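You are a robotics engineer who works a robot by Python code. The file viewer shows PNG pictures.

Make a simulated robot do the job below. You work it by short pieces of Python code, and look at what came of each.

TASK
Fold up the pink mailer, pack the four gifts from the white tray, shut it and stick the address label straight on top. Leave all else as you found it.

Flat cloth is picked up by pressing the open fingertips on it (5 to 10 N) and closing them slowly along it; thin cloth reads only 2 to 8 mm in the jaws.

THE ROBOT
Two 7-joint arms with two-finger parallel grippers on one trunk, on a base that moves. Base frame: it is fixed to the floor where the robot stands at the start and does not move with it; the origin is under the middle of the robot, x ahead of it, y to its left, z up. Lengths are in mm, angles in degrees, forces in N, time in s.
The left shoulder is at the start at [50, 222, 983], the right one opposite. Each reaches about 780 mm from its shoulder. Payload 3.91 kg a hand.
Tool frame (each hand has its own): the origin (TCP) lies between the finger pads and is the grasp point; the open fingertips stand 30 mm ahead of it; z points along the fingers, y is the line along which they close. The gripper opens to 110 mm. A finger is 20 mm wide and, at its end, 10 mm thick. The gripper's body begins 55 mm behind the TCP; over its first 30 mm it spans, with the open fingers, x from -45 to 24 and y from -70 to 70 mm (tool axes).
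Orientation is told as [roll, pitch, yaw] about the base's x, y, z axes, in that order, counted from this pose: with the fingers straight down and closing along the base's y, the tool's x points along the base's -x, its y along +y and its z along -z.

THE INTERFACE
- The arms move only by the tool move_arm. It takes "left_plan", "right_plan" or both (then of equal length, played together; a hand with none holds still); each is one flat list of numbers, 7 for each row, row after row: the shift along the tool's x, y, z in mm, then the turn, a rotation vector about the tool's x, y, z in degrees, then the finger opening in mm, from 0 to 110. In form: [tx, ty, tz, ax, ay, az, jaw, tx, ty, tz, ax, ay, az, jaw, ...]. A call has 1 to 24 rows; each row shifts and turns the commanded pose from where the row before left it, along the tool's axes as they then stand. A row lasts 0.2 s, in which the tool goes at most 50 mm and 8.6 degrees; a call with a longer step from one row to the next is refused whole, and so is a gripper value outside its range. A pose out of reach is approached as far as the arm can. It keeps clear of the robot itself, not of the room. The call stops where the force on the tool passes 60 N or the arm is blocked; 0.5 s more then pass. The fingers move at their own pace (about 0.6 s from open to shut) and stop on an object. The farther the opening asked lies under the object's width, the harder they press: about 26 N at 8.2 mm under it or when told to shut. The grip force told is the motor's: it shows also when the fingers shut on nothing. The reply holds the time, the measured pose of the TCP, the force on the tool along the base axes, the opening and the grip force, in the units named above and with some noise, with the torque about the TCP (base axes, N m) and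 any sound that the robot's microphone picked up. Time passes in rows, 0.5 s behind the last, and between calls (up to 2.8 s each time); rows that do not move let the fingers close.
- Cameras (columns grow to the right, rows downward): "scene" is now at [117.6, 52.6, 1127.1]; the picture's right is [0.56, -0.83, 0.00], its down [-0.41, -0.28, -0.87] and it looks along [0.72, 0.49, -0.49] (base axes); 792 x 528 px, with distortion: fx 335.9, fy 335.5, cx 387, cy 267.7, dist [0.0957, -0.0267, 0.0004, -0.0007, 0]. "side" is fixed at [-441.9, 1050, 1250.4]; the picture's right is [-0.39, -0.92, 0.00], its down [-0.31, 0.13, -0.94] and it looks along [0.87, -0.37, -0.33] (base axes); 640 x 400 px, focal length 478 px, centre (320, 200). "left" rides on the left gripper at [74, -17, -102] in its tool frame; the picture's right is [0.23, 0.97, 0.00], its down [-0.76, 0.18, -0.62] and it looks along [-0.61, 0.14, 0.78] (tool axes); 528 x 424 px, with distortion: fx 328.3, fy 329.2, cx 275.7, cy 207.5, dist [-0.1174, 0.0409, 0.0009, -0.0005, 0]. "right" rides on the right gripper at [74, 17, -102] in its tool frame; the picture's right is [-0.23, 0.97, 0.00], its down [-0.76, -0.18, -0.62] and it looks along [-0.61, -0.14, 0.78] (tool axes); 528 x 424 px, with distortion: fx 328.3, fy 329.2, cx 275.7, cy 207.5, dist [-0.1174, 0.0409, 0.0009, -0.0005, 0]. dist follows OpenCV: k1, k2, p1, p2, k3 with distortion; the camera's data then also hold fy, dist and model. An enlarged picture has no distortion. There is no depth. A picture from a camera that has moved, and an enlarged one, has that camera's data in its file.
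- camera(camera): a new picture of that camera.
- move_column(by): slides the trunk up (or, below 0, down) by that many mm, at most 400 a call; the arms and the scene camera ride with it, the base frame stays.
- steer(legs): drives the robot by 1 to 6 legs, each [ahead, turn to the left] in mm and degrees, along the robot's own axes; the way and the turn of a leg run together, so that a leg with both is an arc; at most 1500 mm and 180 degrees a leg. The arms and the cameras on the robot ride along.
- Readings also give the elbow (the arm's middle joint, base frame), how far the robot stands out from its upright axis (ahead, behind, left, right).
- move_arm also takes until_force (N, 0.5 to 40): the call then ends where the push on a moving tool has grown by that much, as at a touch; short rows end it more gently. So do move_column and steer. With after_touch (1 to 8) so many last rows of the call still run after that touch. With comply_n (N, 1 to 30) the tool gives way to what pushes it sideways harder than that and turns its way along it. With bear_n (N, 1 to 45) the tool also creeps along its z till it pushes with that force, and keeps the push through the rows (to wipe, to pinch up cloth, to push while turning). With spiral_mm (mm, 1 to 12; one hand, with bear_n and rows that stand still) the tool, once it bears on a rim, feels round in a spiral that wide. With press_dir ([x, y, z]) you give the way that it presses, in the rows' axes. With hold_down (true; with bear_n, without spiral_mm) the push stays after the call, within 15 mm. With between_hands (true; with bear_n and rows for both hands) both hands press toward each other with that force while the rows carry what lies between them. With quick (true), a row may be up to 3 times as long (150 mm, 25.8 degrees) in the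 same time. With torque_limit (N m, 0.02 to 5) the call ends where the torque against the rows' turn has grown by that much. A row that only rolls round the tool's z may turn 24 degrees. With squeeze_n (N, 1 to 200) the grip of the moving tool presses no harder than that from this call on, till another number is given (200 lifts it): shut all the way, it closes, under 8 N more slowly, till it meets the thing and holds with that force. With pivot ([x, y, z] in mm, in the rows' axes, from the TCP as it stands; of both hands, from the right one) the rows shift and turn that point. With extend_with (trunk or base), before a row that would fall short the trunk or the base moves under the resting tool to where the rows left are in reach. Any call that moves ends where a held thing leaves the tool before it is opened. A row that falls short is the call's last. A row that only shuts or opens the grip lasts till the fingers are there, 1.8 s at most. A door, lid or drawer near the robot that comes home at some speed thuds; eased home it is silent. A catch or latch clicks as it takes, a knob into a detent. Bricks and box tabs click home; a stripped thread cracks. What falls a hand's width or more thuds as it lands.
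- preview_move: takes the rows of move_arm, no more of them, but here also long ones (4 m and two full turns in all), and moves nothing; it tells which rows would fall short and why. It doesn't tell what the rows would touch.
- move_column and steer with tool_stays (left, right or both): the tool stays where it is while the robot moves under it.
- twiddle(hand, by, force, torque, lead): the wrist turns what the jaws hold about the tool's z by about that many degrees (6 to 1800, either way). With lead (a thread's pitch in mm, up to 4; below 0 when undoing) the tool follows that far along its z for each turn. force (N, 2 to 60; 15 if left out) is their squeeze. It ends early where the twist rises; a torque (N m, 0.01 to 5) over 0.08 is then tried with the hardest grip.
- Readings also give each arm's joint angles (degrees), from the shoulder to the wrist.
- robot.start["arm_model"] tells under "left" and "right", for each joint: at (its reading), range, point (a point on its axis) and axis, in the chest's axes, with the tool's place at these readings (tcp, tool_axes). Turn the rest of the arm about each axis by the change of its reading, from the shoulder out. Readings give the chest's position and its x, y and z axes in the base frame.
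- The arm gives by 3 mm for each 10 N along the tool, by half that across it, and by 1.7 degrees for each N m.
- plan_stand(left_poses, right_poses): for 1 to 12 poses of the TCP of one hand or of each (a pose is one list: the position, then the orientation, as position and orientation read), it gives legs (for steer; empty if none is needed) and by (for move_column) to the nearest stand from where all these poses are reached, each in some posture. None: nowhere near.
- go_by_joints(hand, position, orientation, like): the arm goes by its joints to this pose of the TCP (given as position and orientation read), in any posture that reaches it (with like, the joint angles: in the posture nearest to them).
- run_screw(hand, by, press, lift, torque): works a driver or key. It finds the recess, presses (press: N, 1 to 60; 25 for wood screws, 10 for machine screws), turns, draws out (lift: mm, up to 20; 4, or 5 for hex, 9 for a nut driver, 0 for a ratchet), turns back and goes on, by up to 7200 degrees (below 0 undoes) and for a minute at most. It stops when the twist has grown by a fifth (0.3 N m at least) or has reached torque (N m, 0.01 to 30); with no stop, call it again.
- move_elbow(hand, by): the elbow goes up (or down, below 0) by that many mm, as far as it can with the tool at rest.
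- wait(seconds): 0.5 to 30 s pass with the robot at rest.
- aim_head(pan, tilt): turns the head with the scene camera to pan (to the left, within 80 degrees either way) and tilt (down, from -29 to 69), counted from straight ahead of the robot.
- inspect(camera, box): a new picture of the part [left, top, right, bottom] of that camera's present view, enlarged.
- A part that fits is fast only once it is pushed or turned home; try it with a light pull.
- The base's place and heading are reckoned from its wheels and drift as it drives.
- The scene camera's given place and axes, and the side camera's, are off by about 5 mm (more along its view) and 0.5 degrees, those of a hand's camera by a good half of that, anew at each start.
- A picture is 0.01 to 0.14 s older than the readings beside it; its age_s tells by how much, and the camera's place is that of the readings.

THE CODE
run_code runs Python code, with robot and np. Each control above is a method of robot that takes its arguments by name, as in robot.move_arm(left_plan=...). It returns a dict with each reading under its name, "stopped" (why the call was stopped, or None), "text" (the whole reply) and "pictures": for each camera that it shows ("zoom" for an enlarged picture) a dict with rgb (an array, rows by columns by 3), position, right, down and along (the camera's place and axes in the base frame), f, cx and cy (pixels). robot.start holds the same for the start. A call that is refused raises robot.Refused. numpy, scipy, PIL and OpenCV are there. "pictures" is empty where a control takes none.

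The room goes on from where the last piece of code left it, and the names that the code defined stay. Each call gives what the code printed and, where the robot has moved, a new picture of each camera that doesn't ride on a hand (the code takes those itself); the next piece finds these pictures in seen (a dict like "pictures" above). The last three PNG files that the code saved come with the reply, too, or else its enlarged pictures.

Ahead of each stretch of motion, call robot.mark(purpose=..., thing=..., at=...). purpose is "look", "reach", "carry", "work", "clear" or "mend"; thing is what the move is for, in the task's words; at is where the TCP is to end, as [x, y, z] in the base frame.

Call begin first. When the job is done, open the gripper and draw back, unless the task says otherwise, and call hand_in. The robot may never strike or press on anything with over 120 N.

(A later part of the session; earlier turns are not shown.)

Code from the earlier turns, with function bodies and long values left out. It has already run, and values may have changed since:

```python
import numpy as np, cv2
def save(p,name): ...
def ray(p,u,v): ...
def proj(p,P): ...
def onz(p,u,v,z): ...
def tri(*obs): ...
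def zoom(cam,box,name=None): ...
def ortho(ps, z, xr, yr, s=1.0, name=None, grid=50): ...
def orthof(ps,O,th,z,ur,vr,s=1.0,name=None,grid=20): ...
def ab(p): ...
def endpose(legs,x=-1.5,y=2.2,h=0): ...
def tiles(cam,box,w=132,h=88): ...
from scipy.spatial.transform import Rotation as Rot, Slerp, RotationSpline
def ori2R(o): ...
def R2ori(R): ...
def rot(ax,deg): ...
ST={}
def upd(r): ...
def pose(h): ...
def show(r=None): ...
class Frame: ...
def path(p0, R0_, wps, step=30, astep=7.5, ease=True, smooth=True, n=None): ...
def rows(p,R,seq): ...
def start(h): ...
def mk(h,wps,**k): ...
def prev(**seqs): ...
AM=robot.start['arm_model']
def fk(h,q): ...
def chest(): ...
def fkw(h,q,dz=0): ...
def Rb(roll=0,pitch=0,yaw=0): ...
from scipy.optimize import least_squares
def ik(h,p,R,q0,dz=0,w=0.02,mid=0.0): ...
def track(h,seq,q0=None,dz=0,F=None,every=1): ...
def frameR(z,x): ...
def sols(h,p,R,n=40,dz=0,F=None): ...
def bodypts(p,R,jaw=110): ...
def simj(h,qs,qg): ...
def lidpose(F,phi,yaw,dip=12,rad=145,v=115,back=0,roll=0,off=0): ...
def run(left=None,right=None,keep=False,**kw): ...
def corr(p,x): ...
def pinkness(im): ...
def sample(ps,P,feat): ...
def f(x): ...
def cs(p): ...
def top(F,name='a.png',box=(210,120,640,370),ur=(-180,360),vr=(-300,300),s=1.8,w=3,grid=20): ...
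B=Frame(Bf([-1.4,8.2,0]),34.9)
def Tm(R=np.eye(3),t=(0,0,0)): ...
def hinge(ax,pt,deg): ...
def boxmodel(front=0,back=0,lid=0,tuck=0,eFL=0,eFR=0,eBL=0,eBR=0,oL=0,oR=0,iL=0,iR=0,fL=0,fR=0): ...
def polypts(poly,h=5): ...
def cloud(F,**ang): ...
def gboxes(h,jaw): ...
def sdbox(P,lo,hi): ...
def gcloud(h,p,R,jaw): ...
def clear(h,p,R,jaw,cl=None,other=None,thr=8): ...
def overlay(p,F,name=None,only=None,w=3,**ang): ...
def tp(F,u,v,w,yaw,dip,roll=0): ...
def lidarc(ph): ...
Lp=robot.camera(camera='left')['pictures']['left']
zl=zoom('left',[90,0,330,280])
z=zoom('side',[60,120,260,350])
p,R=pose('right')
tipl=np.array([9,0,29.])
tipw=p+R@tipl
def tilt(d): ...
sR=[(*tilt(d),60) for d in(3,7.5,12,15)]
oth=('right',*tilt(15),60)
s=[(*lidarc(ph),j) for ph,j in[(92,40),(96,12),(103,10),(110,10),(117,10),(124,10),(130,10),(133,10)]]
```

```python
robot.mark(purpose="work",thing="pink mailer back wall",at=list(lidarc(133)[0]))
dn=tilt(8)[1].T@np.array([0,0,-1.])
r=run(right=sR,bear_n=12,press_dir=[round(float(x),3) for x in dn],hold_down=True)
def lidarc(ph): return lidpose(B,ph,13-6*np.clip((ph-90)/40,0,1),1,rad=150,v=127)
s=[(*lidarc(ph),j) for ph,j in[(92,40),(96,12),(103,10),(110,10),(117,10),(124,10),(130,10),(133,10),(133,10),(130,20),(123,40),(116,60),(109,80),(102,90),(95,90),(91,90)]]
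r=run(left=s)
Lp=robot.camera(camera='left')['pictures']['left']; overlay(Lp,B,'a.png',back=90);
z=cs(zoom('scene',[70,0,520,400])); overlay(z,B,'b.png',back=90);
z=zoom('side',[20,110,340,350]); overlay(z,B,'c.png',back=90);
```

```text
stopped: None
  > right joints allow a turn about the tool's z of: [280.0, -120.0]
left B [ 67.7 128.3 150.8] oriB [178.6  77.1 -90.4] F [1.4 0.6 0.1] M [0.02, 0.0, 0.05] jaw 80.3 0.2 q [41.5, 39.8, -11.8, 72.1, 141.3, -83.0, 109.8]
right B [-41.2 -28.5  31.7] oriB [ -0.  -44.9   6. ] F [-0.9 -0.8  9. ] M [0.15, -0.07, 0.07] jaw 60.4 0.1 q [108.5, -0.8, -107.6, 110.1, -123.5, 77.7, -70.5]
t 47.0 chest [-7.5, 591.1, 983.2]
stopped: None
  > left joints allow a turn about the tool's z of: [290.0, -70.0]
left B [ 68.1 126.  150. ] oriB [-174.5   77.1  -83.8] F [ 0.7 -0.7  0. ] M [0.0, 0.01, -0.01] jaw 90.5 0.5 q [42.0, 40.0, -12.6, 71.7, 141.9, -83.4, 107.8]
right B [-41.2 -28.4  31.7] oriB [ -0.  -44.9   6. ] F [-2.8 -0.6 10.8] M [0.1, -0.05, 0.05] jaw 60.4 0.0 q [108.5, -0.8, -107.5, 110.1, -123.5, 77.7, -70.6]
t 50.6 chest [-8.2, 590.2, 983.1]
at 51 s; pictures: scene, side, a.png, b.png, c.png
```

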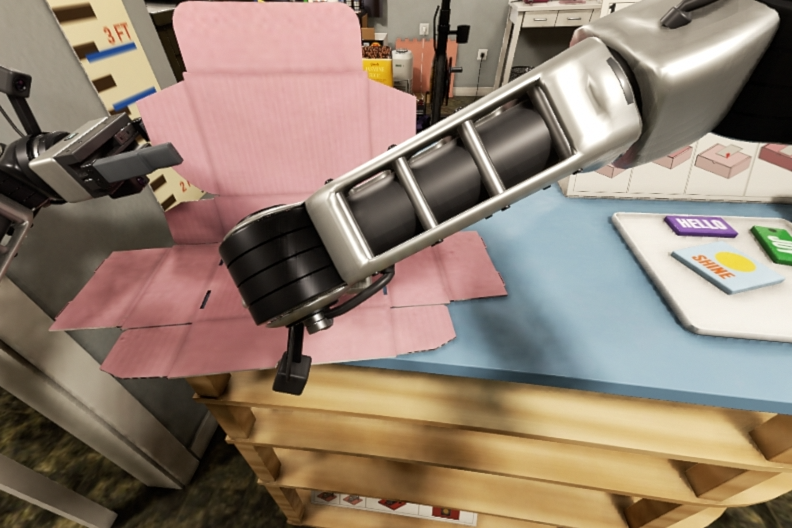

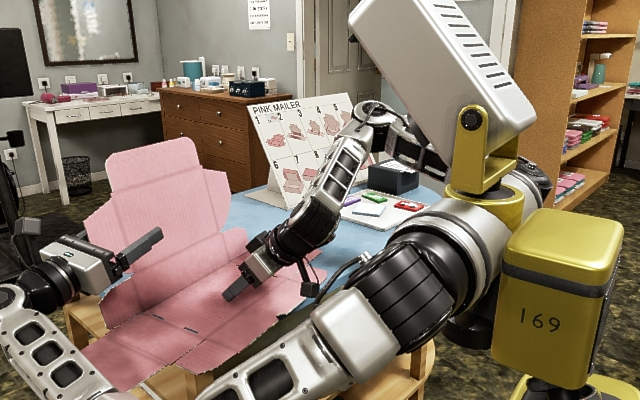

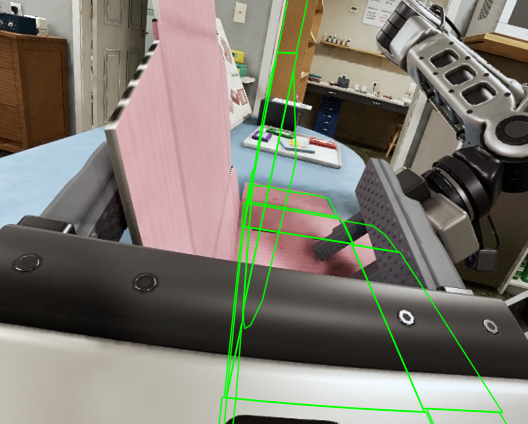

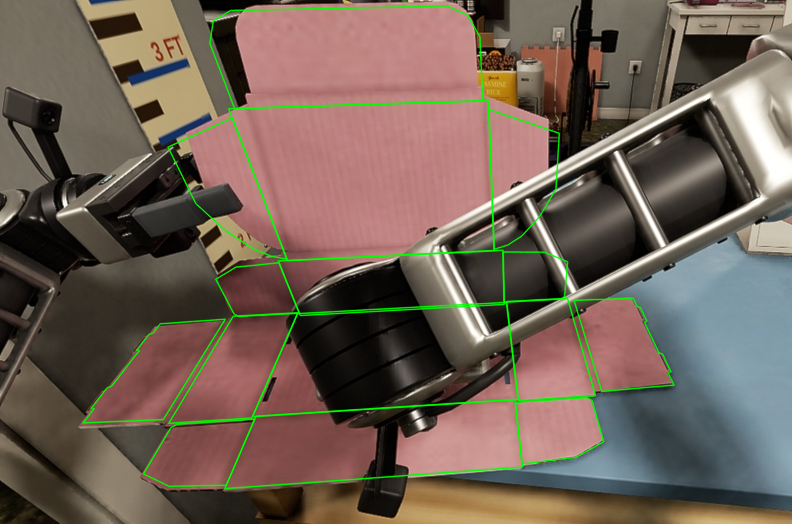

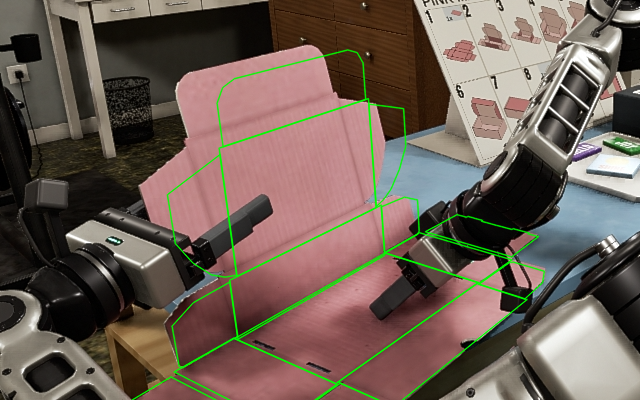

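```python
r=robot.wait(seconds=2); print(r['text']); show(r)
zl=zoom('left',[60,80,240,250],'a.png')
```

```text
time: 52.6
left_position: [305.7, 1064.3, 950.1]
left_orientation: [-174.1, 77.2, -48.3]
left_ft_force: [0.6, -0.2, 0.2]
left_mean force: [0.6, 0.12, -0.04]
left_moment: [-0.03, 0.03, 0.03]
left_gripper_width: 90.5
left_gripper_force: 0.1
left_joint angles: [41.8, 40.0, -12.6, 71.9, 141.8, -83.2, 107.7]
left_elbow: [-26.5, 1053.5, 825.1]
right_position: [304.6, 875.4, 832.2]
right_orientation: [0.0, -44.9, 40.9]
right_ft_force: [-1.4, -2.2, 13.3]
right_mean force: [-1.07, -2.14, 12.04]
right_still pressing with: 12
right_moment: [0.04, -0.03, 0.06]
right_gripper_width: 60.4
right_gripper_force: 0.0
right_joint angles: [108.5, -0.8, -107.6, 110.1, -123.5, 77.7, -70.6]
right_elbow: [381.9, 587.9, 1070.4]
trunk travel left (down, up): [-226.0, 257.0]
robot x, y, heading: [-5.5, 591.0, 30.4]
stands out: [570.0, 293.0, 485.0, 293.0]
chest position: [-8.3, 590.2, 983.1]
chest axes: [[0.8626, 0.5059, 0.001], [-0.5059, 0.8626, 0.0003], [-0.0007, -0.0007, 1.0]]
head pan, tilt: [0.0, 41.9]
stopped: None
left B [ 67.8 125.9 149.6] oriB [-174.1   77.2  -83.2] F [ 0.4 -0.5  0.2] M [-0.03, 0.03, 0.03] jaw 90.5 0.1 q [41.8, 40.0, -12.6, 71.9, 141.8, -83.2, 107.7]
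right B [-41.2 -28.4  31.7] oriB [ -0.  -44.9   6. ] F [-2.4 -1.  13.3] M [0.04, -0.03, 0.06] jaw 60.4 0.0 q [108.5, -0.8, -107.6, 110.1, -123.5, 77.7, -70.6]
t 52.6 chest [-8.3, 590.2, 983.1]
at 53 s; pictures: scene, side, a.png
```

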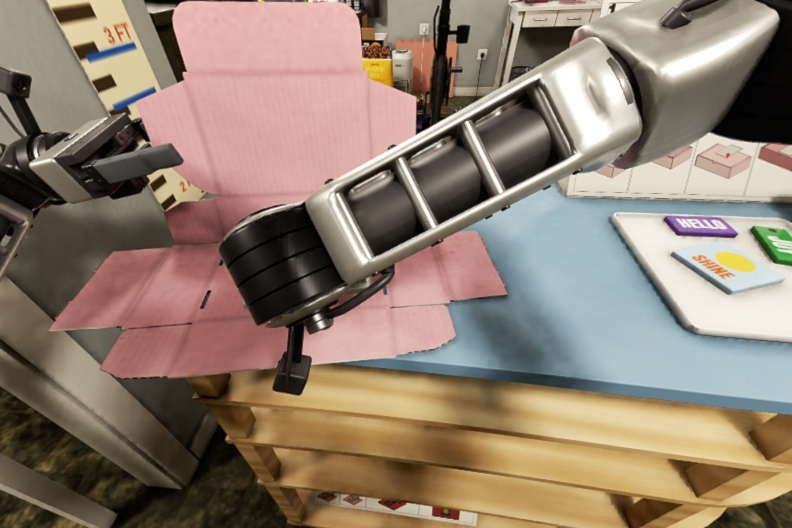

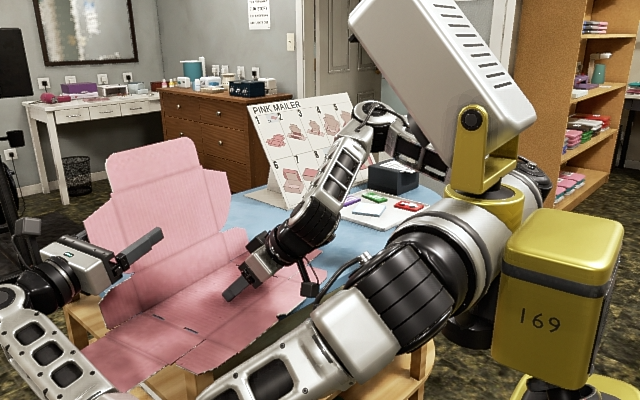

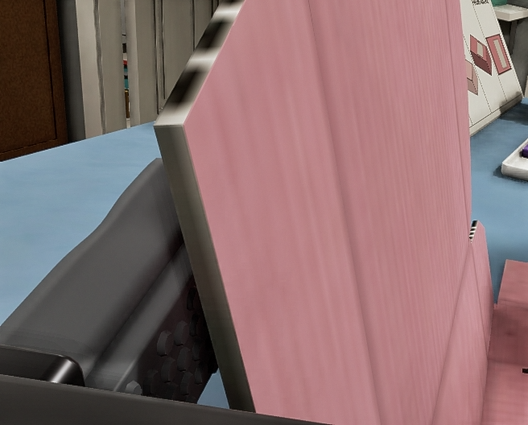

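```python
def lidarc(ph): return lidpose(B,ph,float(np.interp(ph,[40,90,130],[24,13,7])),1,rad=150,v=127)
s=[(*lidarc(ph),j) for ph,j in[(88,100),(81,110),(74,110),(69,110),(68,110),(68,110),(68,110),(68,110)]]
r=run(left=s)
print([l for l in r['text'].split('\n') if 'mean' in l])
Lp=robot.camera(camera='left')['pictures']['left']; overlay(Lp,B,'a.png',back=60);
z=cs(zoom('scene',[70,0,520,400])); overlay(z,B,'b.png',back=60);
z=zoom('side',[20,110,340,350]); overlay(z,B,'c.png',back=60);
```

```text
stopped: None
  > left joints allow a turn about the tool's z of: [300.0, -50.0]
left B [123.6 127.2 137.9] oriB [ 126.5   62.2 -138.7] F [ 0.2 -1.  -0.5] M [0.0, 0.01, 0.02] jaw 110.1 0.1 q [47.5, 35.3, -15.2, 59.0, 140.3, -80.7, 124.8]
right B [-41.2 -28.4  31.7] oriB [ -0.  -44.9   6. ] F [-1.6 -1.2 12.3] M [0.06, -0.09, -0.02] jaw 60.4 0.1 q [108.3, -0.9, -107.7, 110.0, -123.7, 77.6, -70.4]
t 54.3 chest [-7.9, 590.0, 985.0]
['left_mean force: [0.03, 0.16, 0.2]', 'right_mean force: [-0.85, -2.45, 12.03]']
at 54 s; pictures: scene, side, a.png, b.png, c.png
```

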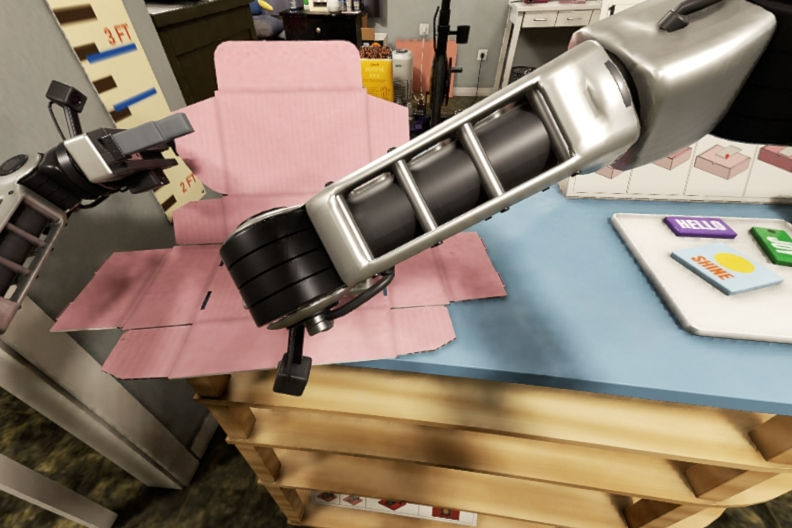

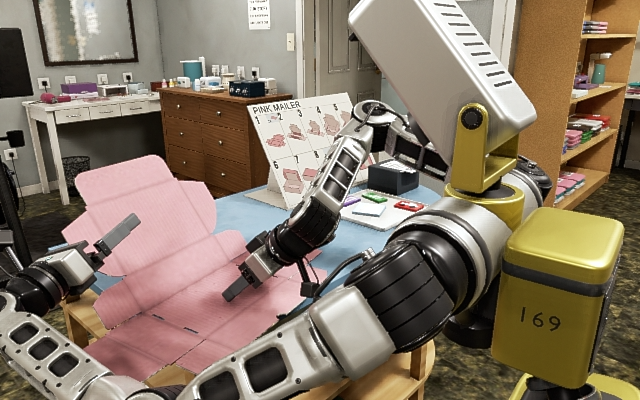

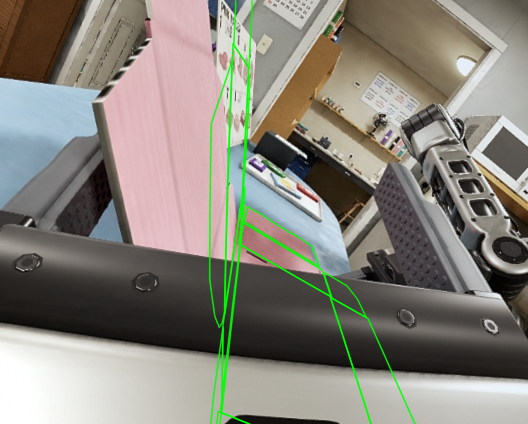

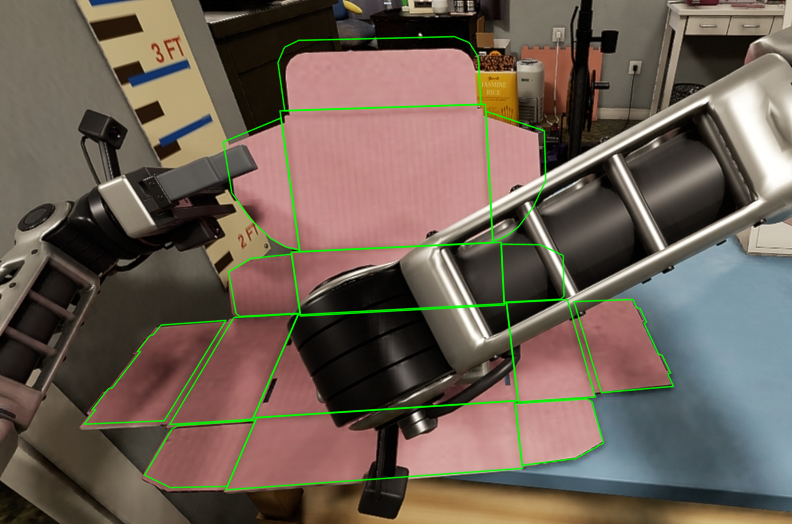

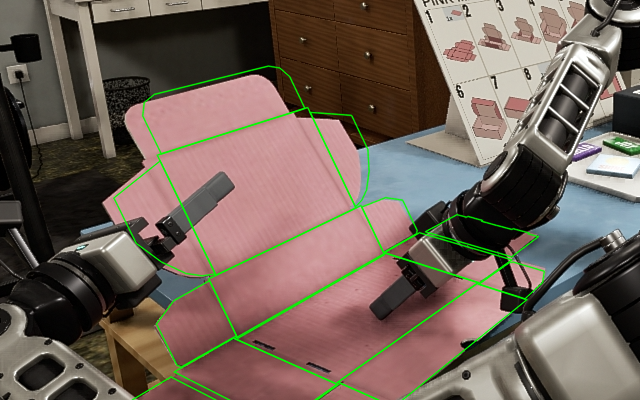

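```python
def pushpose(F,phi,r,vt,yaw,dip,gap=0,lam=0):
    # closed fingers behind the lid; the front edge of the tip touches the outer face at radius r
    z=np.array([np.sin(np.radians(yaw))*np.cos(np.radians(dip)),-np.cos(np.radians(yaw))*np.cos(np.radians(dip)),np.sin(np.radians(dip))])
    R=frameR(z,[1,0,0]); tip=np.array([r,vt,-1.5-gap]); p=tip-R@np.array([0,10,30.])
    if dip<3: p=p-[0,0,0]
    Q=rot('y',-phi); return F(np.array([70.5,0,1.5])+Q@p),F.R@Q@R
Rr=Rb(0,-20,90); pr=B([0,-207,3])-Rr@np.array([9,0,29.5])
p,R=pose('right')
sR=mk('right',[(p+[0,0,25]+B.R@np.array([0,-12,0]),Rb(0,-41,14),94),((p+pr)/2+[0,0,35],Rb(0,-30,50),94),(pr+[0,0,20]+B.R@np.array([0,8,0]),Rb(0,-21,86),94),(pr+[0,0,2],Rr,94)],step=35)
cl=cloud(B,back=57,lid=-6)
wl=[(*lidpose(B,62,32,1,rad=148,v=165),110),(*lidpose(B,59,36,1,rad=146,v=194),110),(*lidpose(B,52,36,1,rad=146,v=196),20),(*lidpose(B,45,35,0,rad=146,v=192),0),(*pushpose(B,53,160,96,28,0,gap=8),0)]
sL=mk('left',wl,step=18)
track('left',sL,every=2)
for i,(a,b,j) in enumerate(sL): print('L',i,j,clear('left',a,b,j,cl,None,thr=8))
for i,(a,b,j) in enumerate(sR): print('R',i,clear('right',a,b,j,cl,None,thr=8))
SW=[(53,160,96,28,0),(70,145,88,20,8),(95,122,74,10,26),(120,102,58,4,42),(145,80,48,0,50),(168,62,45,0,55)]
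def sw(ph,gap=0): return pushpose(B,ph,*[float(np.interp(ph,[a[0] for a in SW],[a[i] for a in SW])) for i in range(1,5)],gap=gap)
oth=('right',pr,Rr,94)
for ph in(53,60,70,82,95,107,120,135,150,168):
    c=cloud(B,back=ph); print(ph,clear('left',*sw(ph),0,c,oth,thr=8),'R:',clear(*oth,{k:v for k,v in c.items() if k not in('iR',)},thr=12)[:-2])
track('left',[(*sw(ph),0) for ph in range(53,169,5)],ik('left',*sw(53),ST['left_joint angles'])[0],every=4)
prev(right=sR); prev(left=sL);
```

```text
0 [ 47.  34. -14.  57. 141. -80. 125.] err 0 0 elb [-187.  282.   29.] wr [ 97. 313.  76.]
2 [ 43.  32.  -7.  55. 145. -78. 126.] err 0 0 elb [-194.  276.   14.] wr [ 88. 328.  43.]
4 [ 43.  33.  -5.  51. 145. -77. 130.] err 0 0 elb [-195.  279.   16.] wr [ 85. 350.  32.]
6 [ 49.  32.  -9.  42. 141. -78. 137.] err 0 0 elb [-177.  271.   32.] wr [102. 346.  28.]
8 [ 53.  28. -10.  37. 138. -81. 132.] err 0 0 elb [-160.  254.   42.] wr [120. 323.  31.]
10 [ 50.  26. -10.  44. 136. -79. 131.] err 0 0 elb [-165.  244.   28.] wr [120. 290.  35.]
L 0 110 []
L 1 110 []
L 2 110 ['WALL/wrist 18']
L 3 110 ['WALL/wrist 4']
L 4 20 ['fL/f- 7', 'WALL/wrist -3']
L 5 0 ['fL/f+ 5', 'WALL/wrist -3']
L 6 0 ['WALL/wrist -0']
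L 7 0 ['WALL/wrist 6']
L 8 0 ['WALL/wrist 19']
L 9 0 ['fL/F+ 7']
L 10 0 ['fL/F+ 3']
R 0 []
R 1 []
R 2 []
R 3 []
R 4 []
R 5 []
R 6 []
R 7 []
R 8 []
R 9 []
R 10 []
R 11 []
R 12 ['iR/f- 2', 'table/f+ 4', 'table/f- 4']
53 ['lid/f+ 0', 'fL/F+ -7'] R: ['oR/f+ 11']
60 ['lid/f+ -0', 'fL/F+ -5'] R: ['oR/f+ 11']
70 ['lid/f+ -0', 'fL/F+ -2'] R: ['oR/f+ 11']
82 ['lid/f+ -1', 'eBL/body 7', 'fL/F+ 3'] R: ['oR/f+ 11']
95 ['lid/f+ 0', 'eBL/body 4'] R: ['oR/f+ 11']
107 ['lid/f+ -0', 'eBL/body 1'] R: ['oR/f+ 11']
120 ['lid/f+ 1'] R: ['oR/f+ 11']
135 ['lid/f+ 1'] R: ['oR/f+ 11']
150 ['back/f+ 0', 'lid/f+ 0'] R: ['eBR/f- 12', 'oR/f+ 11']
168 ['back/f+ 0', 'lid/f+ 0'] R: ['oR/f+ 11']
0 [ 49.  29. -15.  49. 142. -75. 131.] err 0 0 elb [-173.  258.   27.] wr [114. 290.  40.]
4 [  58.   26.  -15.   36.  139. -101.  115.] err 0 0 elb [-145.  240.   59.] wr [140. 289.  56.]
8 [  74.   30.  -62.   28.  164. -115.   87.] err 3 1 elb [-125.  247.  119.] wr [162. 268.  94.]
9 [  75.   32.  -67.   32.  164. -115.   82.] err 5 2 elb [-126.  253.  126.] wr [161. 260. 106.]
10 [  78.   33.  -73.   35.  164. -115.   76.] err 5 2 elb [-127.  258.  135.] wr [161. 251. 118.]
11 [  81.   33.  -79.   37.  164. -115.   70.] err 4 2 elb [-126.  260.  146.] wr [162. 241. 130.]
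12 [  84.   33.  -86.   39.  164. -115.   63.] err 3 1 elb [-124.  260.  160.] wr [162. 231. 141.]
16 [  88.   40.  -87.   58.  148. -104.   51.] err 0 0 elb [-139.  290.  176.] wr [134. 198. 178.]
20 [ 88.  47. -85.  77. 134. -89.  45.] err 0 0 elb [-162.  322.  180.] wr [ 87. 175. 196.]
23 [ 88.  52. -85.  90. 122. -78.  43.] err 0 0 elb [-178.  340.  180.] wr [ 49. 163. 198.]
{'right': 13} right hand would fall short: row 9, 10, 11, 12, 13 (row 9: joint 7 at its end (1 is at the shoulder); short by 11.0 mm and 5.0 degrees; another posture of the arm reaches the last pose; with extend_with the robot looks for a place from which the rows are in reach)
{'left': 11} every row is in reach
at 54 s; pictures: scene, side
```

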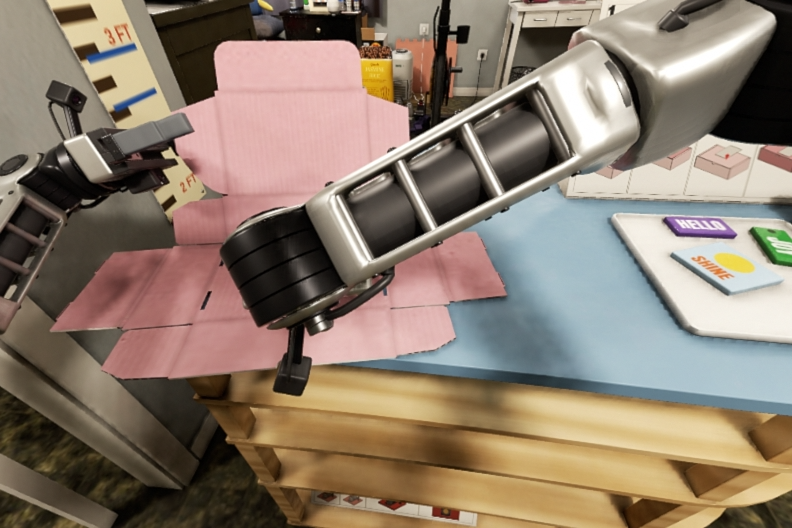

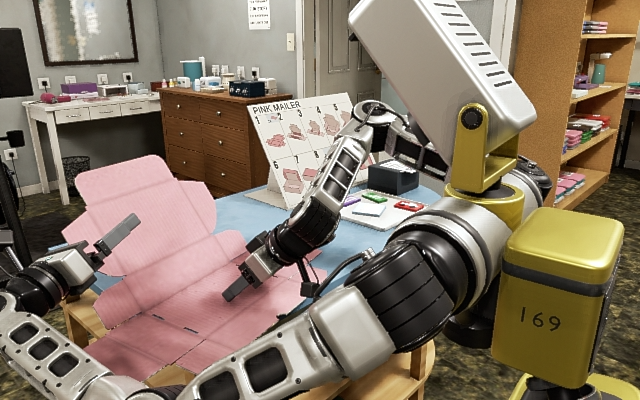

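```python
def ik2(h,p,R,q0,dz=0):
    lo,hi=np.array(AM[h]['range']).T; q0=np.clip(np.array(q0,float),lo+1e-3,hi-1e-3)
    def f(q):
        a,S,_=fkw(h,q,dz); m=np.minimum(q-lo,hi-q); return np.r_[a-p,200*Rot.from_matrix(S@R.T).as_rotvec(),0.02*(q-q0),0.03*np.maximum(0,23-m)]
    s=least_squares(f,q0,bounds=(lo,hi)); e=f(s.x); return s.x,np.linalg.norm(e[:3]),np.linalg.norm(e[3:6])/200*57.3
def segd(P,a,b):
    t=np.clip((P-a)@(b-a)/((b-a)@(b-a)),0,1); return np.linalg.norm(P-a-t[:,None]*(b-a),axis=1).min()
def sim(h,seq,cl=None,other=None,q0=None,thr=8,dz=0,skip=()):
    q=np.array(q0 if q0 is not None else ST[h+'_joint angles']); lo,hi=np.array(AM[h]['range']).T
    for i,(p,R,j) in enumerate(seq):
        q,e,a=ik2(h,p,R,q,dz); pts=fkw(h,q,dz)[2]; c=cl(i) if callable(cl) else cl; o=other(i) if callable(other) else other
        res=[x for x in clear(h,p,R,j,c,o,thr) if not any(x.startswith(k) for k in skip)]
        for k,P in (c or {}).items():
            d=segd(P,pts[3],pts[5])-42
            if d<thr+10: res.append('%s/forearm %.0f'%(k,d))
        m=np.minimum(q-lo,hi-q); 
        if m.min()<8: res.append('j%d=%.0f'%(m.argmin()+1,q[m.argmin()]))
        if e>1.5: res.append('ERR %.0f'%e)
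        if res or i==len(seq)-1: print(h[0],i,res,q.round(0) if i==len(seq)-1 else '')
    return q
Rr=Rb(0,30,-90); pr=B([0,-207,3])-Rr@np.array([-9,0,29.5]); print(B.R.T@Rr[:,2],B.inv(pr))
p,R=pose('right')
sR=mk('right',[(p+[0,0,25]+B.R@np.array([0,-12,0]),Rb(3,-38,-4),94),((p+pr)/2+[0,0,40],Rb(12,-8,-45),94),(pr+[0,0,20]+B.R@np.array([0,8,0]),Rb(1,27,-86),94),(pr+[0,0,2],Rr,94)],step=35)
sim('right',sR,cl,skip=('table/f',))
wl=[(*lidpose(B,63,30,3,rad=150,v=160),110),(*lidpose(B,60,38,5,rad=150,v=192),110),(*lidpose(B,53,38,5,rad=150,v=194),20),(*lidpose(B,44,36,5,rad=152,v=191),0),(*pushpose(B,53,162,96,18,3,gap=11),0)]
sL=mk('left',wl,step=18)
q=sim('left',sL,cl)
SW=[(53,162,96,18,3),(70,152,92,15,7),(95,135,88,9,10),(120,115,80,3,26),(145,85,62,0,46),(168,62,50,0,55)]
phs=[53,56]+list(np.linspace(61,160,17))+[165,168,168]
sS=[(*sw(ph),0) for ph in phs]
sim('left',sS,lambda i:cloud(B,back=phs[i]),('right',pr,Rr,94),q,skip=('lid/f+','back/f+'))
for ph in(90,110,130,150,168): print(ph,clear('right',pr,Rr,94,{k:v for k,v in cloud(B,back=ph).items() if k not in('iR','oR')},thr=22))
prev(right=sR); prev(left=sL);
```

```text
[-0.   0.5 -0.9] [   0. -214.   33.]
r 16 ['iR/f+ 2'] [ 89.  41. -86.  94. -70.  71. -45.]
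l 1 ['iL/forearm 17'] 
l 2 ['WALL/wrist 16', 'iL/forearm 15'] 
l 3 ['WALL/wrist 6', 'iL/forearm 17'] 
l 4 ['fL/f- 8', 'WALL/wrist 2'] 
l 5 ['fL/f+ 7', 'WALL/wrist 0'] 
l 6 ['WALL/wrist -1'] 
l 7 ['WALL/wrist -2'] 
l 8 ['WALL/wrist 7'] 
l 9 ['j4=10'] 
l 10 ['fL/F+ 8', 'j4=9'] [ 72.  23. -19.   9. 131. -99. 122.]
l 0 ['fL/F+ -5'] 
l 1 ['fL/F+ -5'] 
l 2 ['fL/F+ -4'] 
l 3 ['fL/F+ -3'] 
l 4 ['fL/F+ -2'] 
l 5 ['fL/F+ -2'] 
l 6 ['fL/F+ -1'] 
l 7 ['fL/F+ -1'] 
l 8 ['fL/F+ 0'] 
l 9 ['fL/F+ 3'] 
l 10 ['fL/F+ 5'] 
l 11 ['fL/F+ 8'] 
l 13 ['eBL/body 4'] 
l 14 ['eBL/body 5'] 
l 21 [] [ 75.  51. -66.  90. 114. -86.  47.]
90 ['eBR/f+ 19', 'table/f+ 2', 'table/f- 2']
110 ['eBR/f+ 16', 'fR/cam 8', 'table/f+ 2', 'table/f- 2']
130 ['eBR/f+ 14', 'table/f+ 2', 'table/f- 2']
150 ['eBR/f+ 13', 'table/f+ 2', 'table/f- 2']
168 ['eBR/f+ 14', 'table/f+ 2', 'table/f- 2']
{'right': 17} every row is in reach
{'left': 11} left hand would fall short: row 11 (row 11: joint 4 at its end (1 is at the shoulder); short by 14.0 mm and 3.0 degrees; the last pose is in reach with the trunk moved by -50.0 mm; with extend_with the robot looks for a place from which the rows are in reach)
at 54 s; pictures: scene, side
```

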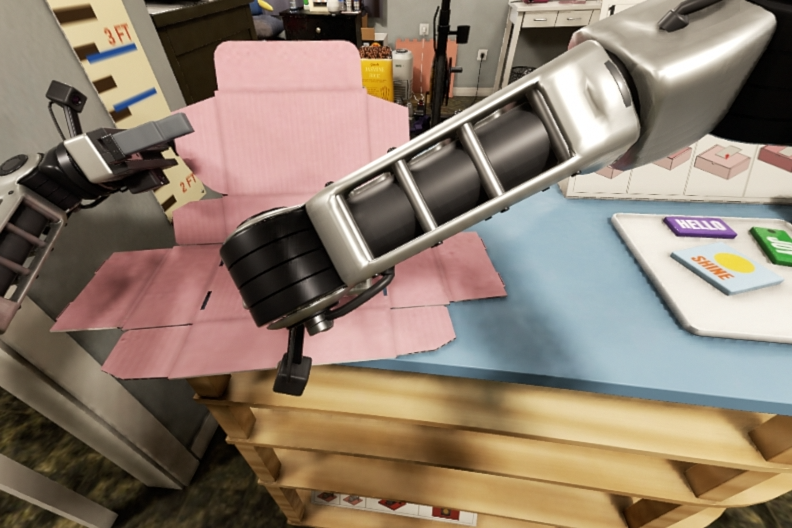

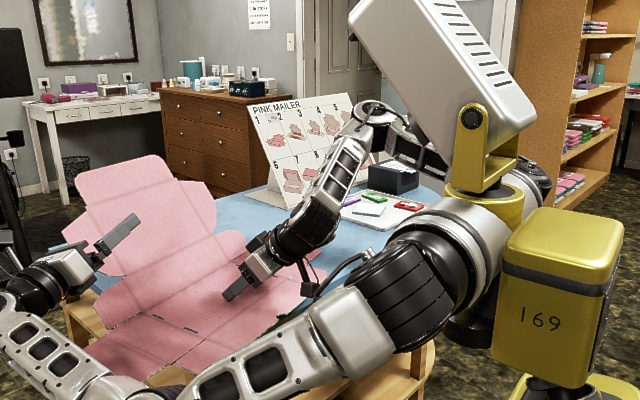

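```python
Rr=Rb(0,35,-90); pr=B([0,-214,3])-Rr@np.array([-9,0,29.5])
p,R=pose('right')
sR=mk('right',[(p+[0,0,25]+B.R@np.array([0,-12,0]),Rb(3,-38,-4),94),((p+pr)/2+[0,0,40],Rb(12,-6,-45),94),(pr+[0,0,20]+B.R@np.array([0,8,0]),Rb(1,32,-86),94),(pr+[0,0,3],Rr,94)],step=35)
wl=[(*lidpose(B,63,30,3,rad=150,v=160),110),(*lidpose(B,60,39,6,rad=150,v=191),110),(*lidpose(B,53,39,6,rad=150,v=192),20),(*lidpose(B,44,38,6,rad=152,v=189),0)]
sL=mk('left',wl,step=13)
sim('left',sL,cl); print(len(sL),len(sR))
robot.mark(purpose="reach",thing="pink mailer side panel and lid",at=list(pr))
r=run(left=sL,right=sR)
z=cs(zoom('scene',[70,0,520,400])); overlay(z,B,'b.png',back=57,lid=-6);
z=zoom('side',[20,110,340,350]); overlay(z,B,'c.png',back=57,lid=-6);
Lp=robot.camera(camera='left')['pictures']['left']; overlay(Lp,B,'a.png',back=57,lid=-6);
```

```text
l 2 ['WALL/wrist 24', 'iL/forearm 16'] 
l 3 ['WALL/wrist 18', 'iL/forearm 14'] 
l 4 ['WALL/wrist 11', 'iL/forearm 16'] 
l 5 ['WALL/wrist 8', 'iL/forearm 15'] 
l 6 ['fL/f- 7', 'WALL/wrist 6', 'iL/forearm 17'] 
l 7 ['fL/f+ 1', 'WALL/wrist 6', 'iL/forearm 18'] 
l 8 ['WALL/wrist 6'] 
l 9 ['WALL/wrist 6'] [ 42.  34.  -7.  56. 138. -64. 140.]
10 17
stopped: None
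  > left joints allow a turn about the tool's z of: [320.0, -40.0]
  > right joints allow a turn about the tool's z of: [250.0, -120.0]
left B [177.5 190.3 107.4] oriB [ 116.2   37.3 -130.3] F [ 0.2 -0.1  0.3] M [-0.01, 0.0, 0.02] jaw 0.1 20.2 q [41.4, 33.0, -4.8, 56.4, 136.1, -64.7, 141.2]
right B [  -1.  -223.    31.9] oriB [ -0.2  35.1 -89.8] F [-1.2  2.6  4.7] M [0.15, -0.1, 0.05] jaw 93.9 0.0 q [85.9, 44.3, -83.3, 93.6, -66.6, 70.1, -49.5]
t 58.7 chest [-7.5, 590.3, 983.2]
at 59 s; pictures: scene, side, b.png, c.png, a.png
```

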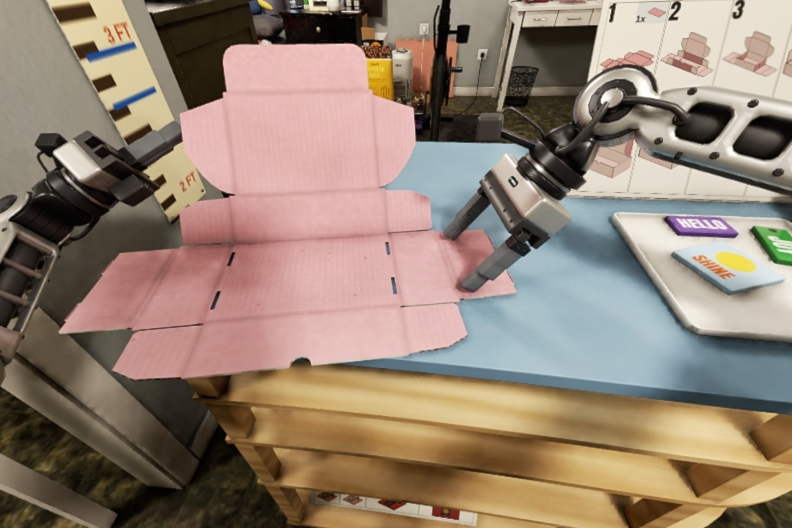

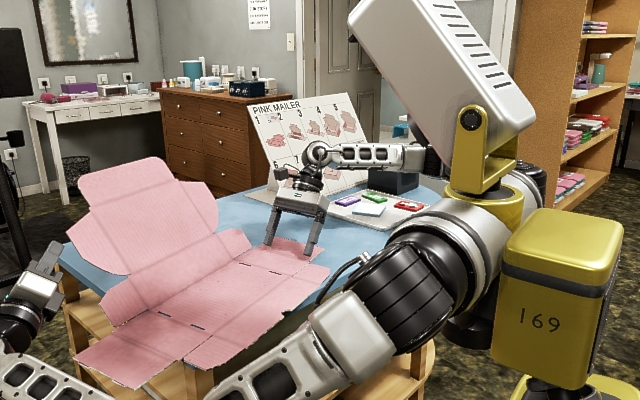

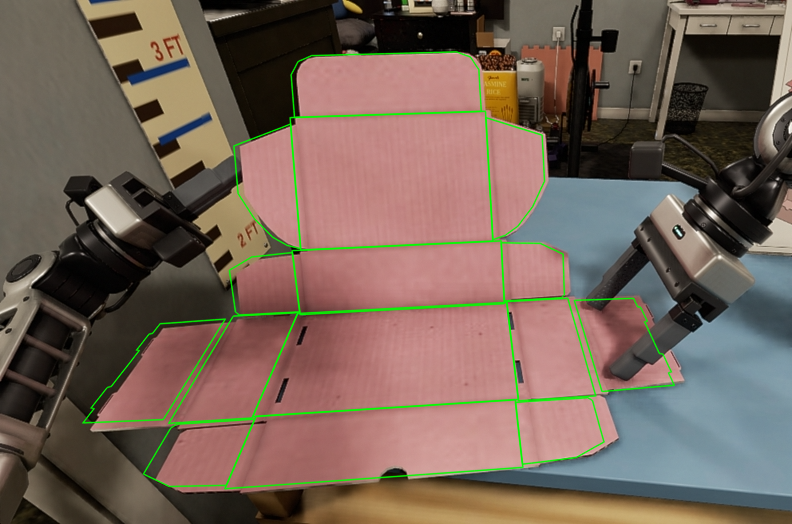

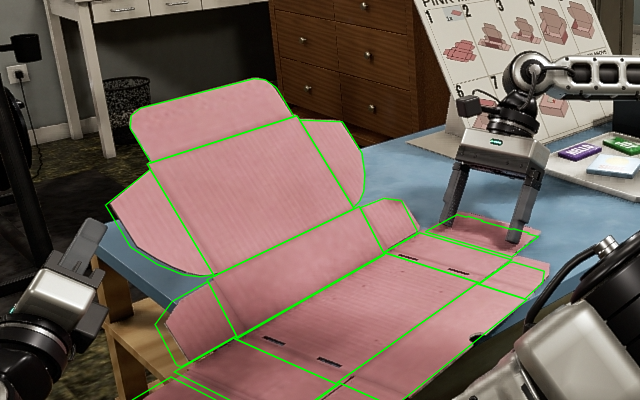

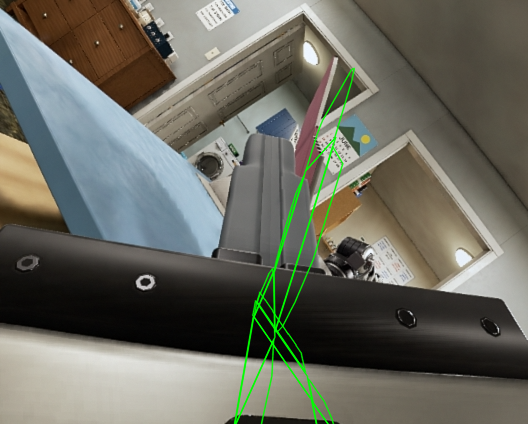

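```python
top(B,box=(50,200,540,400),ur=(-160,100),vr=(-280,280),s=2);
```

```text
at 59 s; pictures: a.png
```

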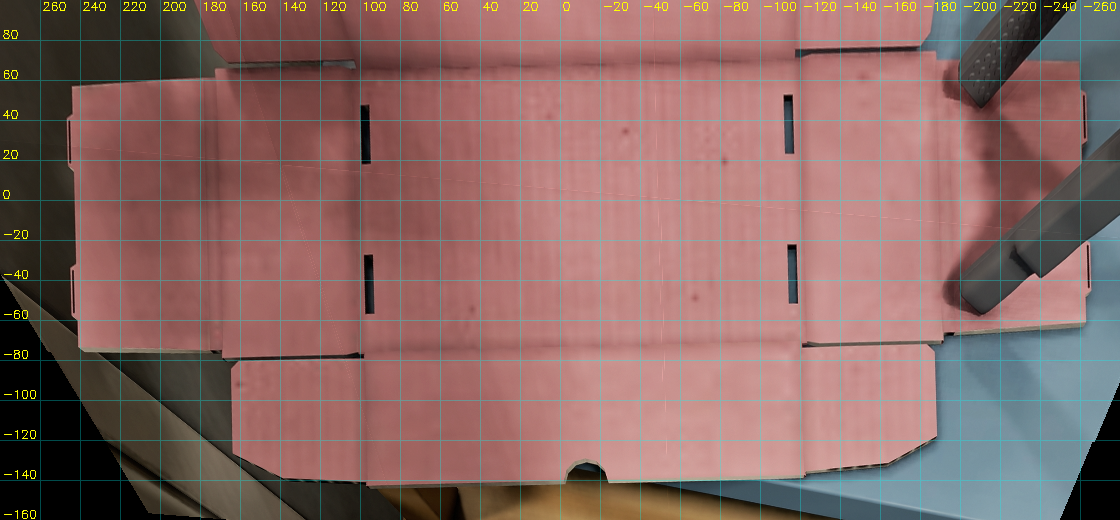

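```python
B=Frame(B([-2,-9.5,0]),B.th+1.35)
p,R=pose('right'); dn=R.T@np.array([0,0,-1.])
robot.mark(purpose="work",thing="pink mailer back wall",at=list(sw(168)[0]))
r=run(right=[(p,R,94)]*3,bear_n=18,press_dir=[round(float(x),3) for x in dn],hold_down=True)
oth=('right',*pose('right'),94)
SW=[(53,160,94,25,3),(70,152,90,18,7),(95,135,88,10,10),(120,115,80,3,26),(145,85,62,0,46),(168,62,50,0,55)]
sIn=mk('left',[(*pushpose(B,53,160,94,25,3,gap=11),0)],step=22)
phs=[53]+list(np.linspace(58,160,17))+[165,168]
sS=[(*sw(ph),0) for ph in phs]
cl=cloud(B,back=57,lid=-6)
q=sim('left',sIn,cl,oth)
sim('left',sS,lambda i:cloud(B,back=phs[i]),oth,q,skip=('lid/f+','back/f+','fL/F+'))
for ph in(100,110,130,150,168): print(ph,clear(*oth,{k:v for k,v in cloud(B,back=ph).items() if k not in('iR','oR')},thr=22))
print(len(sIn),len(sS)); prev(left=(sIn+sS)[:24]);
```

```text
stopped: None
  > right joints allow a turn about the tool's z of: [250.0, -120.0]
left B [184.  194.3 108.3] oriB [ 116.3   37.3 -131.5] F [ 0.7 -0.3 -0.8] M [0.0, 0.0, -0.03] jaw 0.1 20.2 q [41.4, 33.0, -4.8, 56.3, 136.1, -64.7, 141.2]
right B [  -4.1 -213.7   31.6] oriB [  0.   35.4 -91. ] F [-2.3 -0.1 17.3] M [0.17, 0.08, 0.06] jaw 93.9 0.0 q [85.5, 44.4, -83.1, 93.5, -66.5, 69.9, -49.9]
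t 59.5 chest [-8.0, 591.2, 983.7]
l 0 ['WALL/wrist 12'] 
l 1 ['WALL/wrist 23', 'iL/forearm 9'] 
l 2 ['fL/F+ 8', 'iL/forearm -0'] 
l 3 ['fL/F+ 8', 'iL/forearm -6'] 
l 4 ['fL/F+ 8', 'iL/forearm -7'] [ 53.  25. -11.  40. 135. -82. 131.]
l 0 ['iL/forearm -8'] 
l 1 ['iL/forearm -4'] 
l 2 ['iL/forearm 2'] 
l 3 ['iL/forearm 8'] 
l 4 ['iL/forearm 12'] 
l 5 ['iL/forearm 17'] 
l 12 ['eBL/body 5'] 
l 13 ['eBL/body 4'] 
l 19 [] [ 71.  49. -60.  92. 110. -87.  51.]
100 ['eFR/f- 21', 'eBR/f+ 19', 'fR/cam 21', 'table/f+ 1', 'table/f- 1']
110 ['eFR/f- 21', 'eBR/f+ 17', 'fR/cam 20', 'table/f+ 1', 'table/f- 1']
130 ['eFR/f- 21', 'eBR/f+ 13', 'table/f+ 1', 'table/f- 1']
150 ['eFR/f- 21', 'eBR/f+ 12', 'table/f+ 1', 'table/f- 1']
168 ['eFR/f- 21', 'eBR/f+ 13', 'table/f+ 1', 'table/f- 1']
5 20
{'left': 24} every row is in reach
at 60 s; pictures: scene, side
```

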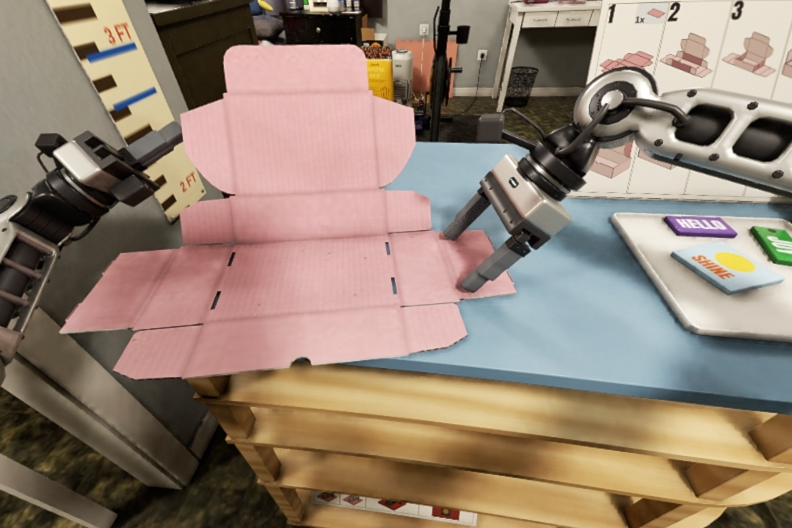

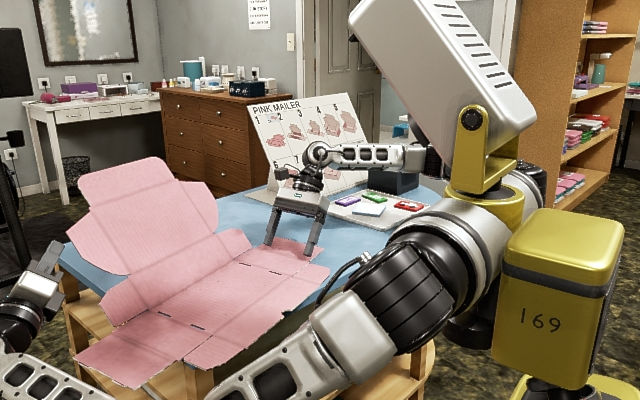

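```python
SW=[(53,170,110,25,4),(70,160,100,18,7),(95,135,88,10,10),(120,115,81,3,25),(145,85,63,0,46),(168,62,50,0,55)]
sIn=mk('left',[(*pushpose(B,53,170,112,26,4,gap=8),0)],step=22,ease=False)
sS=[(*sw(ph),0) for ph in phs]
q=sim('left',sIn,cl,oth)
sim('left',sS,lambda i:cloud(B,back=phs[i]),oth,q,skip=('lid/f+','back/f+','fL/F+'))
print(len(sIn+sS))
r=run(left=sIn+sS)
z=cs(zoom('scene',[70,100,520,420])); overlay(z,B,'b.png',back=168);
z=zoom('side',[20,160,340,400]); overlay(z,B,'c.png',back=168);
```

```text
l 0 ['WALL/wrist 16', 'iL/forearm 14'] 
l 1 ['fL/F+ 6', 'iL/forearm 5'] 
l 2 ['fL/F+ 5', 'iL/forearm 5'] [ 56.  26. -10.  35. 135. -86. 131.]
l 0 ['iL/forearm 5'] 
l 1 ['iL/forearm 9'] 
l 2 ['iL/forearm 13'] 
l 3 ['iL/forearm 16'] 
l 4 ['iL/forearm 18'] 
l 12 ['eBL/body 5'] 
l 13 ['eBL/body 3'] 
l 19 [] [ 71.  49. -60.  92. 110. -87.  51.]
23
Traceback (most recent call last):
  File "code51", line 7, in <module>
    r=run(left=sIn+sS)
  File "code25", line 4, in run
    r=_run(left,right,**kw)
  File "code17", line 65, in run
    r=upd(robot.move_arm(**a,**kw))
          ~~~~~~~~~~~~~~^^^^^^^^^^
Refused: row 17 steps farther than a row can; nothing moved
at 60 s; pictures: scene, side
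```

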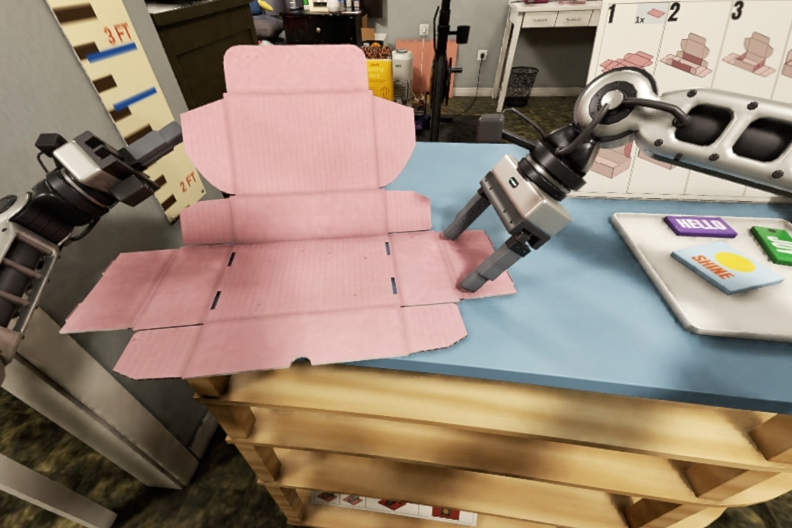

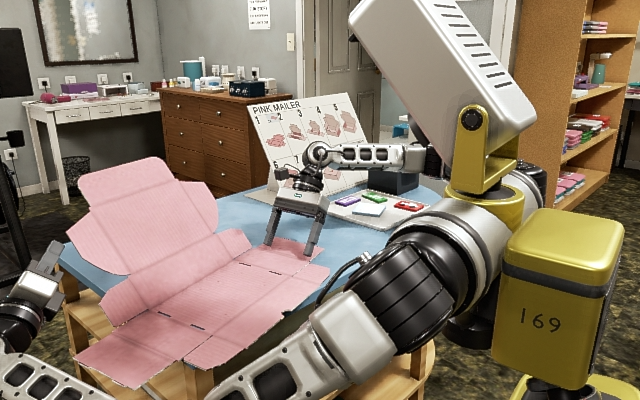

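```python
def steps(h,seq):
    r_=np.array(rows(*start(h),seq)).reshape(-1,7); return np.linalg.norm(r_[:,:3],axis=1).max(),np.linalg.norm(r_[:,3:6],axis=1).max()
phs=[53,59,66,73,80,87,94,100,106,112,118,123.5,129,134.5,140,146,152,158,163,166.5,168]
sS=[(*sw(ph),0) for ph in phs]; print(steps('left',sIn+sS),len(sIn+sS))
r=run(left=sIn+sS)
z=cs(zoom('scene',[70,100,520,420])); overlay(z,B,'b.png',back=168);
z=zoom('side',[20,160,340,400]); overlay(z,B,'c.png',back=168);
```

```text
(np.float64(18.83865664000488), np.float64(7.952229247198549)) 24
stopped: None
  > left joints allow a turn about the tool's z of: [220.0, -120.0]
left B [13.6 66.9 68.5] oriB [-36.   11.6  -1. ] F [-15.9  17.1  44.6] M [-0.28, 0.13, -0.11] jaw 0.1 19.8 q [62.0, 43.4, -41.1, 90.7, 102.8, -99.1, 53.2]
right B [  -4.4 -214.5   31.3] oriB [  0.2  35.3 -91.6] F [ 2.1 -2.5 18.3] M [0.03, 0.15, -0.15] jaw 93.9 0.1 q [85.3, 44.4, -83.2, 93.1, -66.7, 69.6, -49.7]
t 64.8 chest [-12.1, 588.6, 983.9]
at 66 s; pictures: scene, side, b.png, c.png
```

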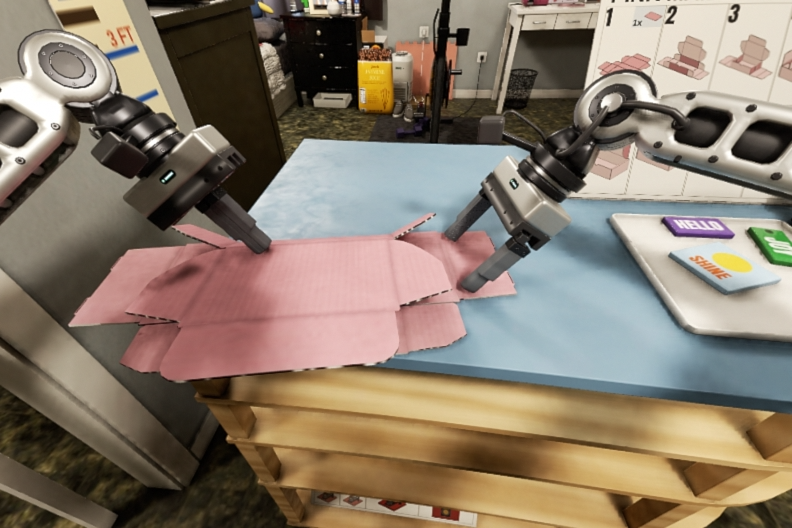

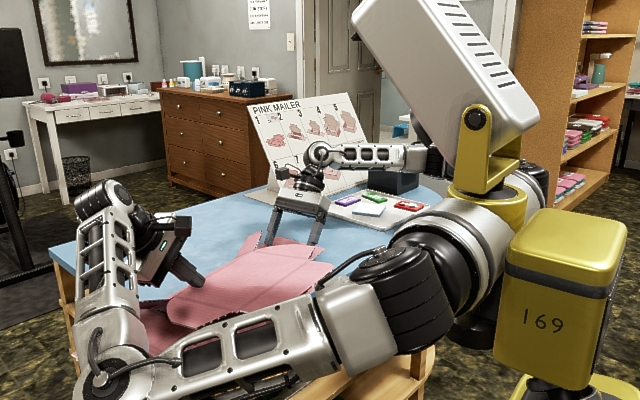

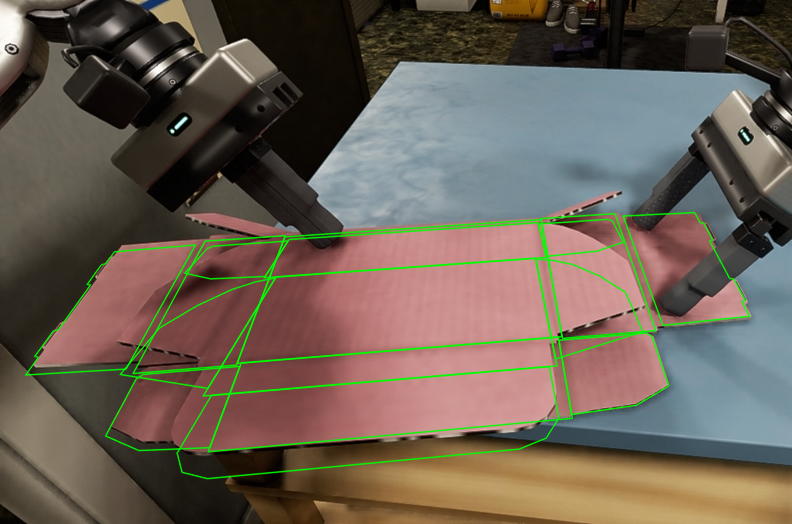

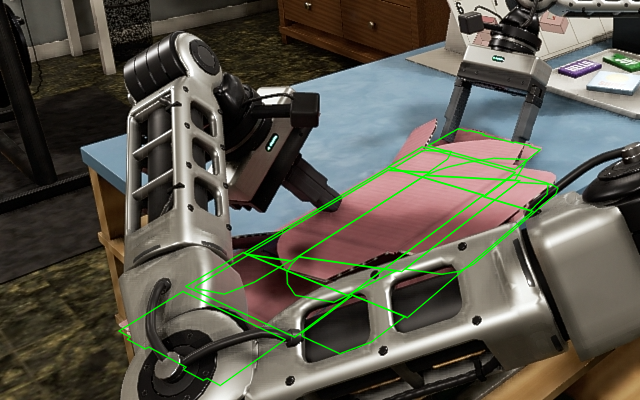

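```python
print(r['text'])
A_=dict(back=140,lid=50,eBL=-25,eBR=-25)
z=cs(zoom('scene',[350,190,482,320])); overlay(z,B,'a.png',**A_);
z=zoom('side',[200,210,340,300]); overlay(z,B,'b.png',**A_);
Lp=robot.camera(camera='right')['pictures']['right']; overlay(Lp,B,'c.png',**A_);
```

```text
time: 64.8
left_position: [297.3, 975.4, 869.0]
left_orientation: [-36.0, 11.6, 35.2]
left_ft_force: [-22.9, 4.4, 44.6]
left_moment: [-0.28, 0.13, -0.11]
left_gripper_width: 0.1
left_gripper_force: 19.8
left_joint angles: [62.0, 43.4, -41.1, 90.7, 102.8, -99.1, 53.2]
left_elbow: [3.4, 1078.1, 890.5]
right_position: [449.2, 737.8, 831.8]
right_orientation: [0.2, 35.3, -55.3]
right_ft_force: [3.2, -0.8, 18.3]
right_still pressing with: 18
right_moment: [0.03, 0.15, -0.15]
right_gripper_width: 93.9
right_gripper_force: 0.1
right_joint angles: [85.3, 44.4, -83.2, 93.1, -66.7, 69.6, -49.7]
right_elbow: [441.0, 373.6, 967.9]
left joints allow a turn about the tool's z of: [220.0, -120.0]
trunk travel left (down, up): [-226.0, 257.0]
robot x, y, heading: [-5.6, 591.0, 30.4]
stands out: [535.0, 293.0, 492.0, 482.0]
chest position: [-12.1, 588.6, 983.9]
chest axes: [[0.8626, 0.5059, 0.0064], [-0.5059, 0.8626, -0.0002], [-0.0056, -0.003, 1.0]]
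head pan, tilt: [0.0, 41.9]
at 69 s; pictures: a.png, b.png, c.png
```

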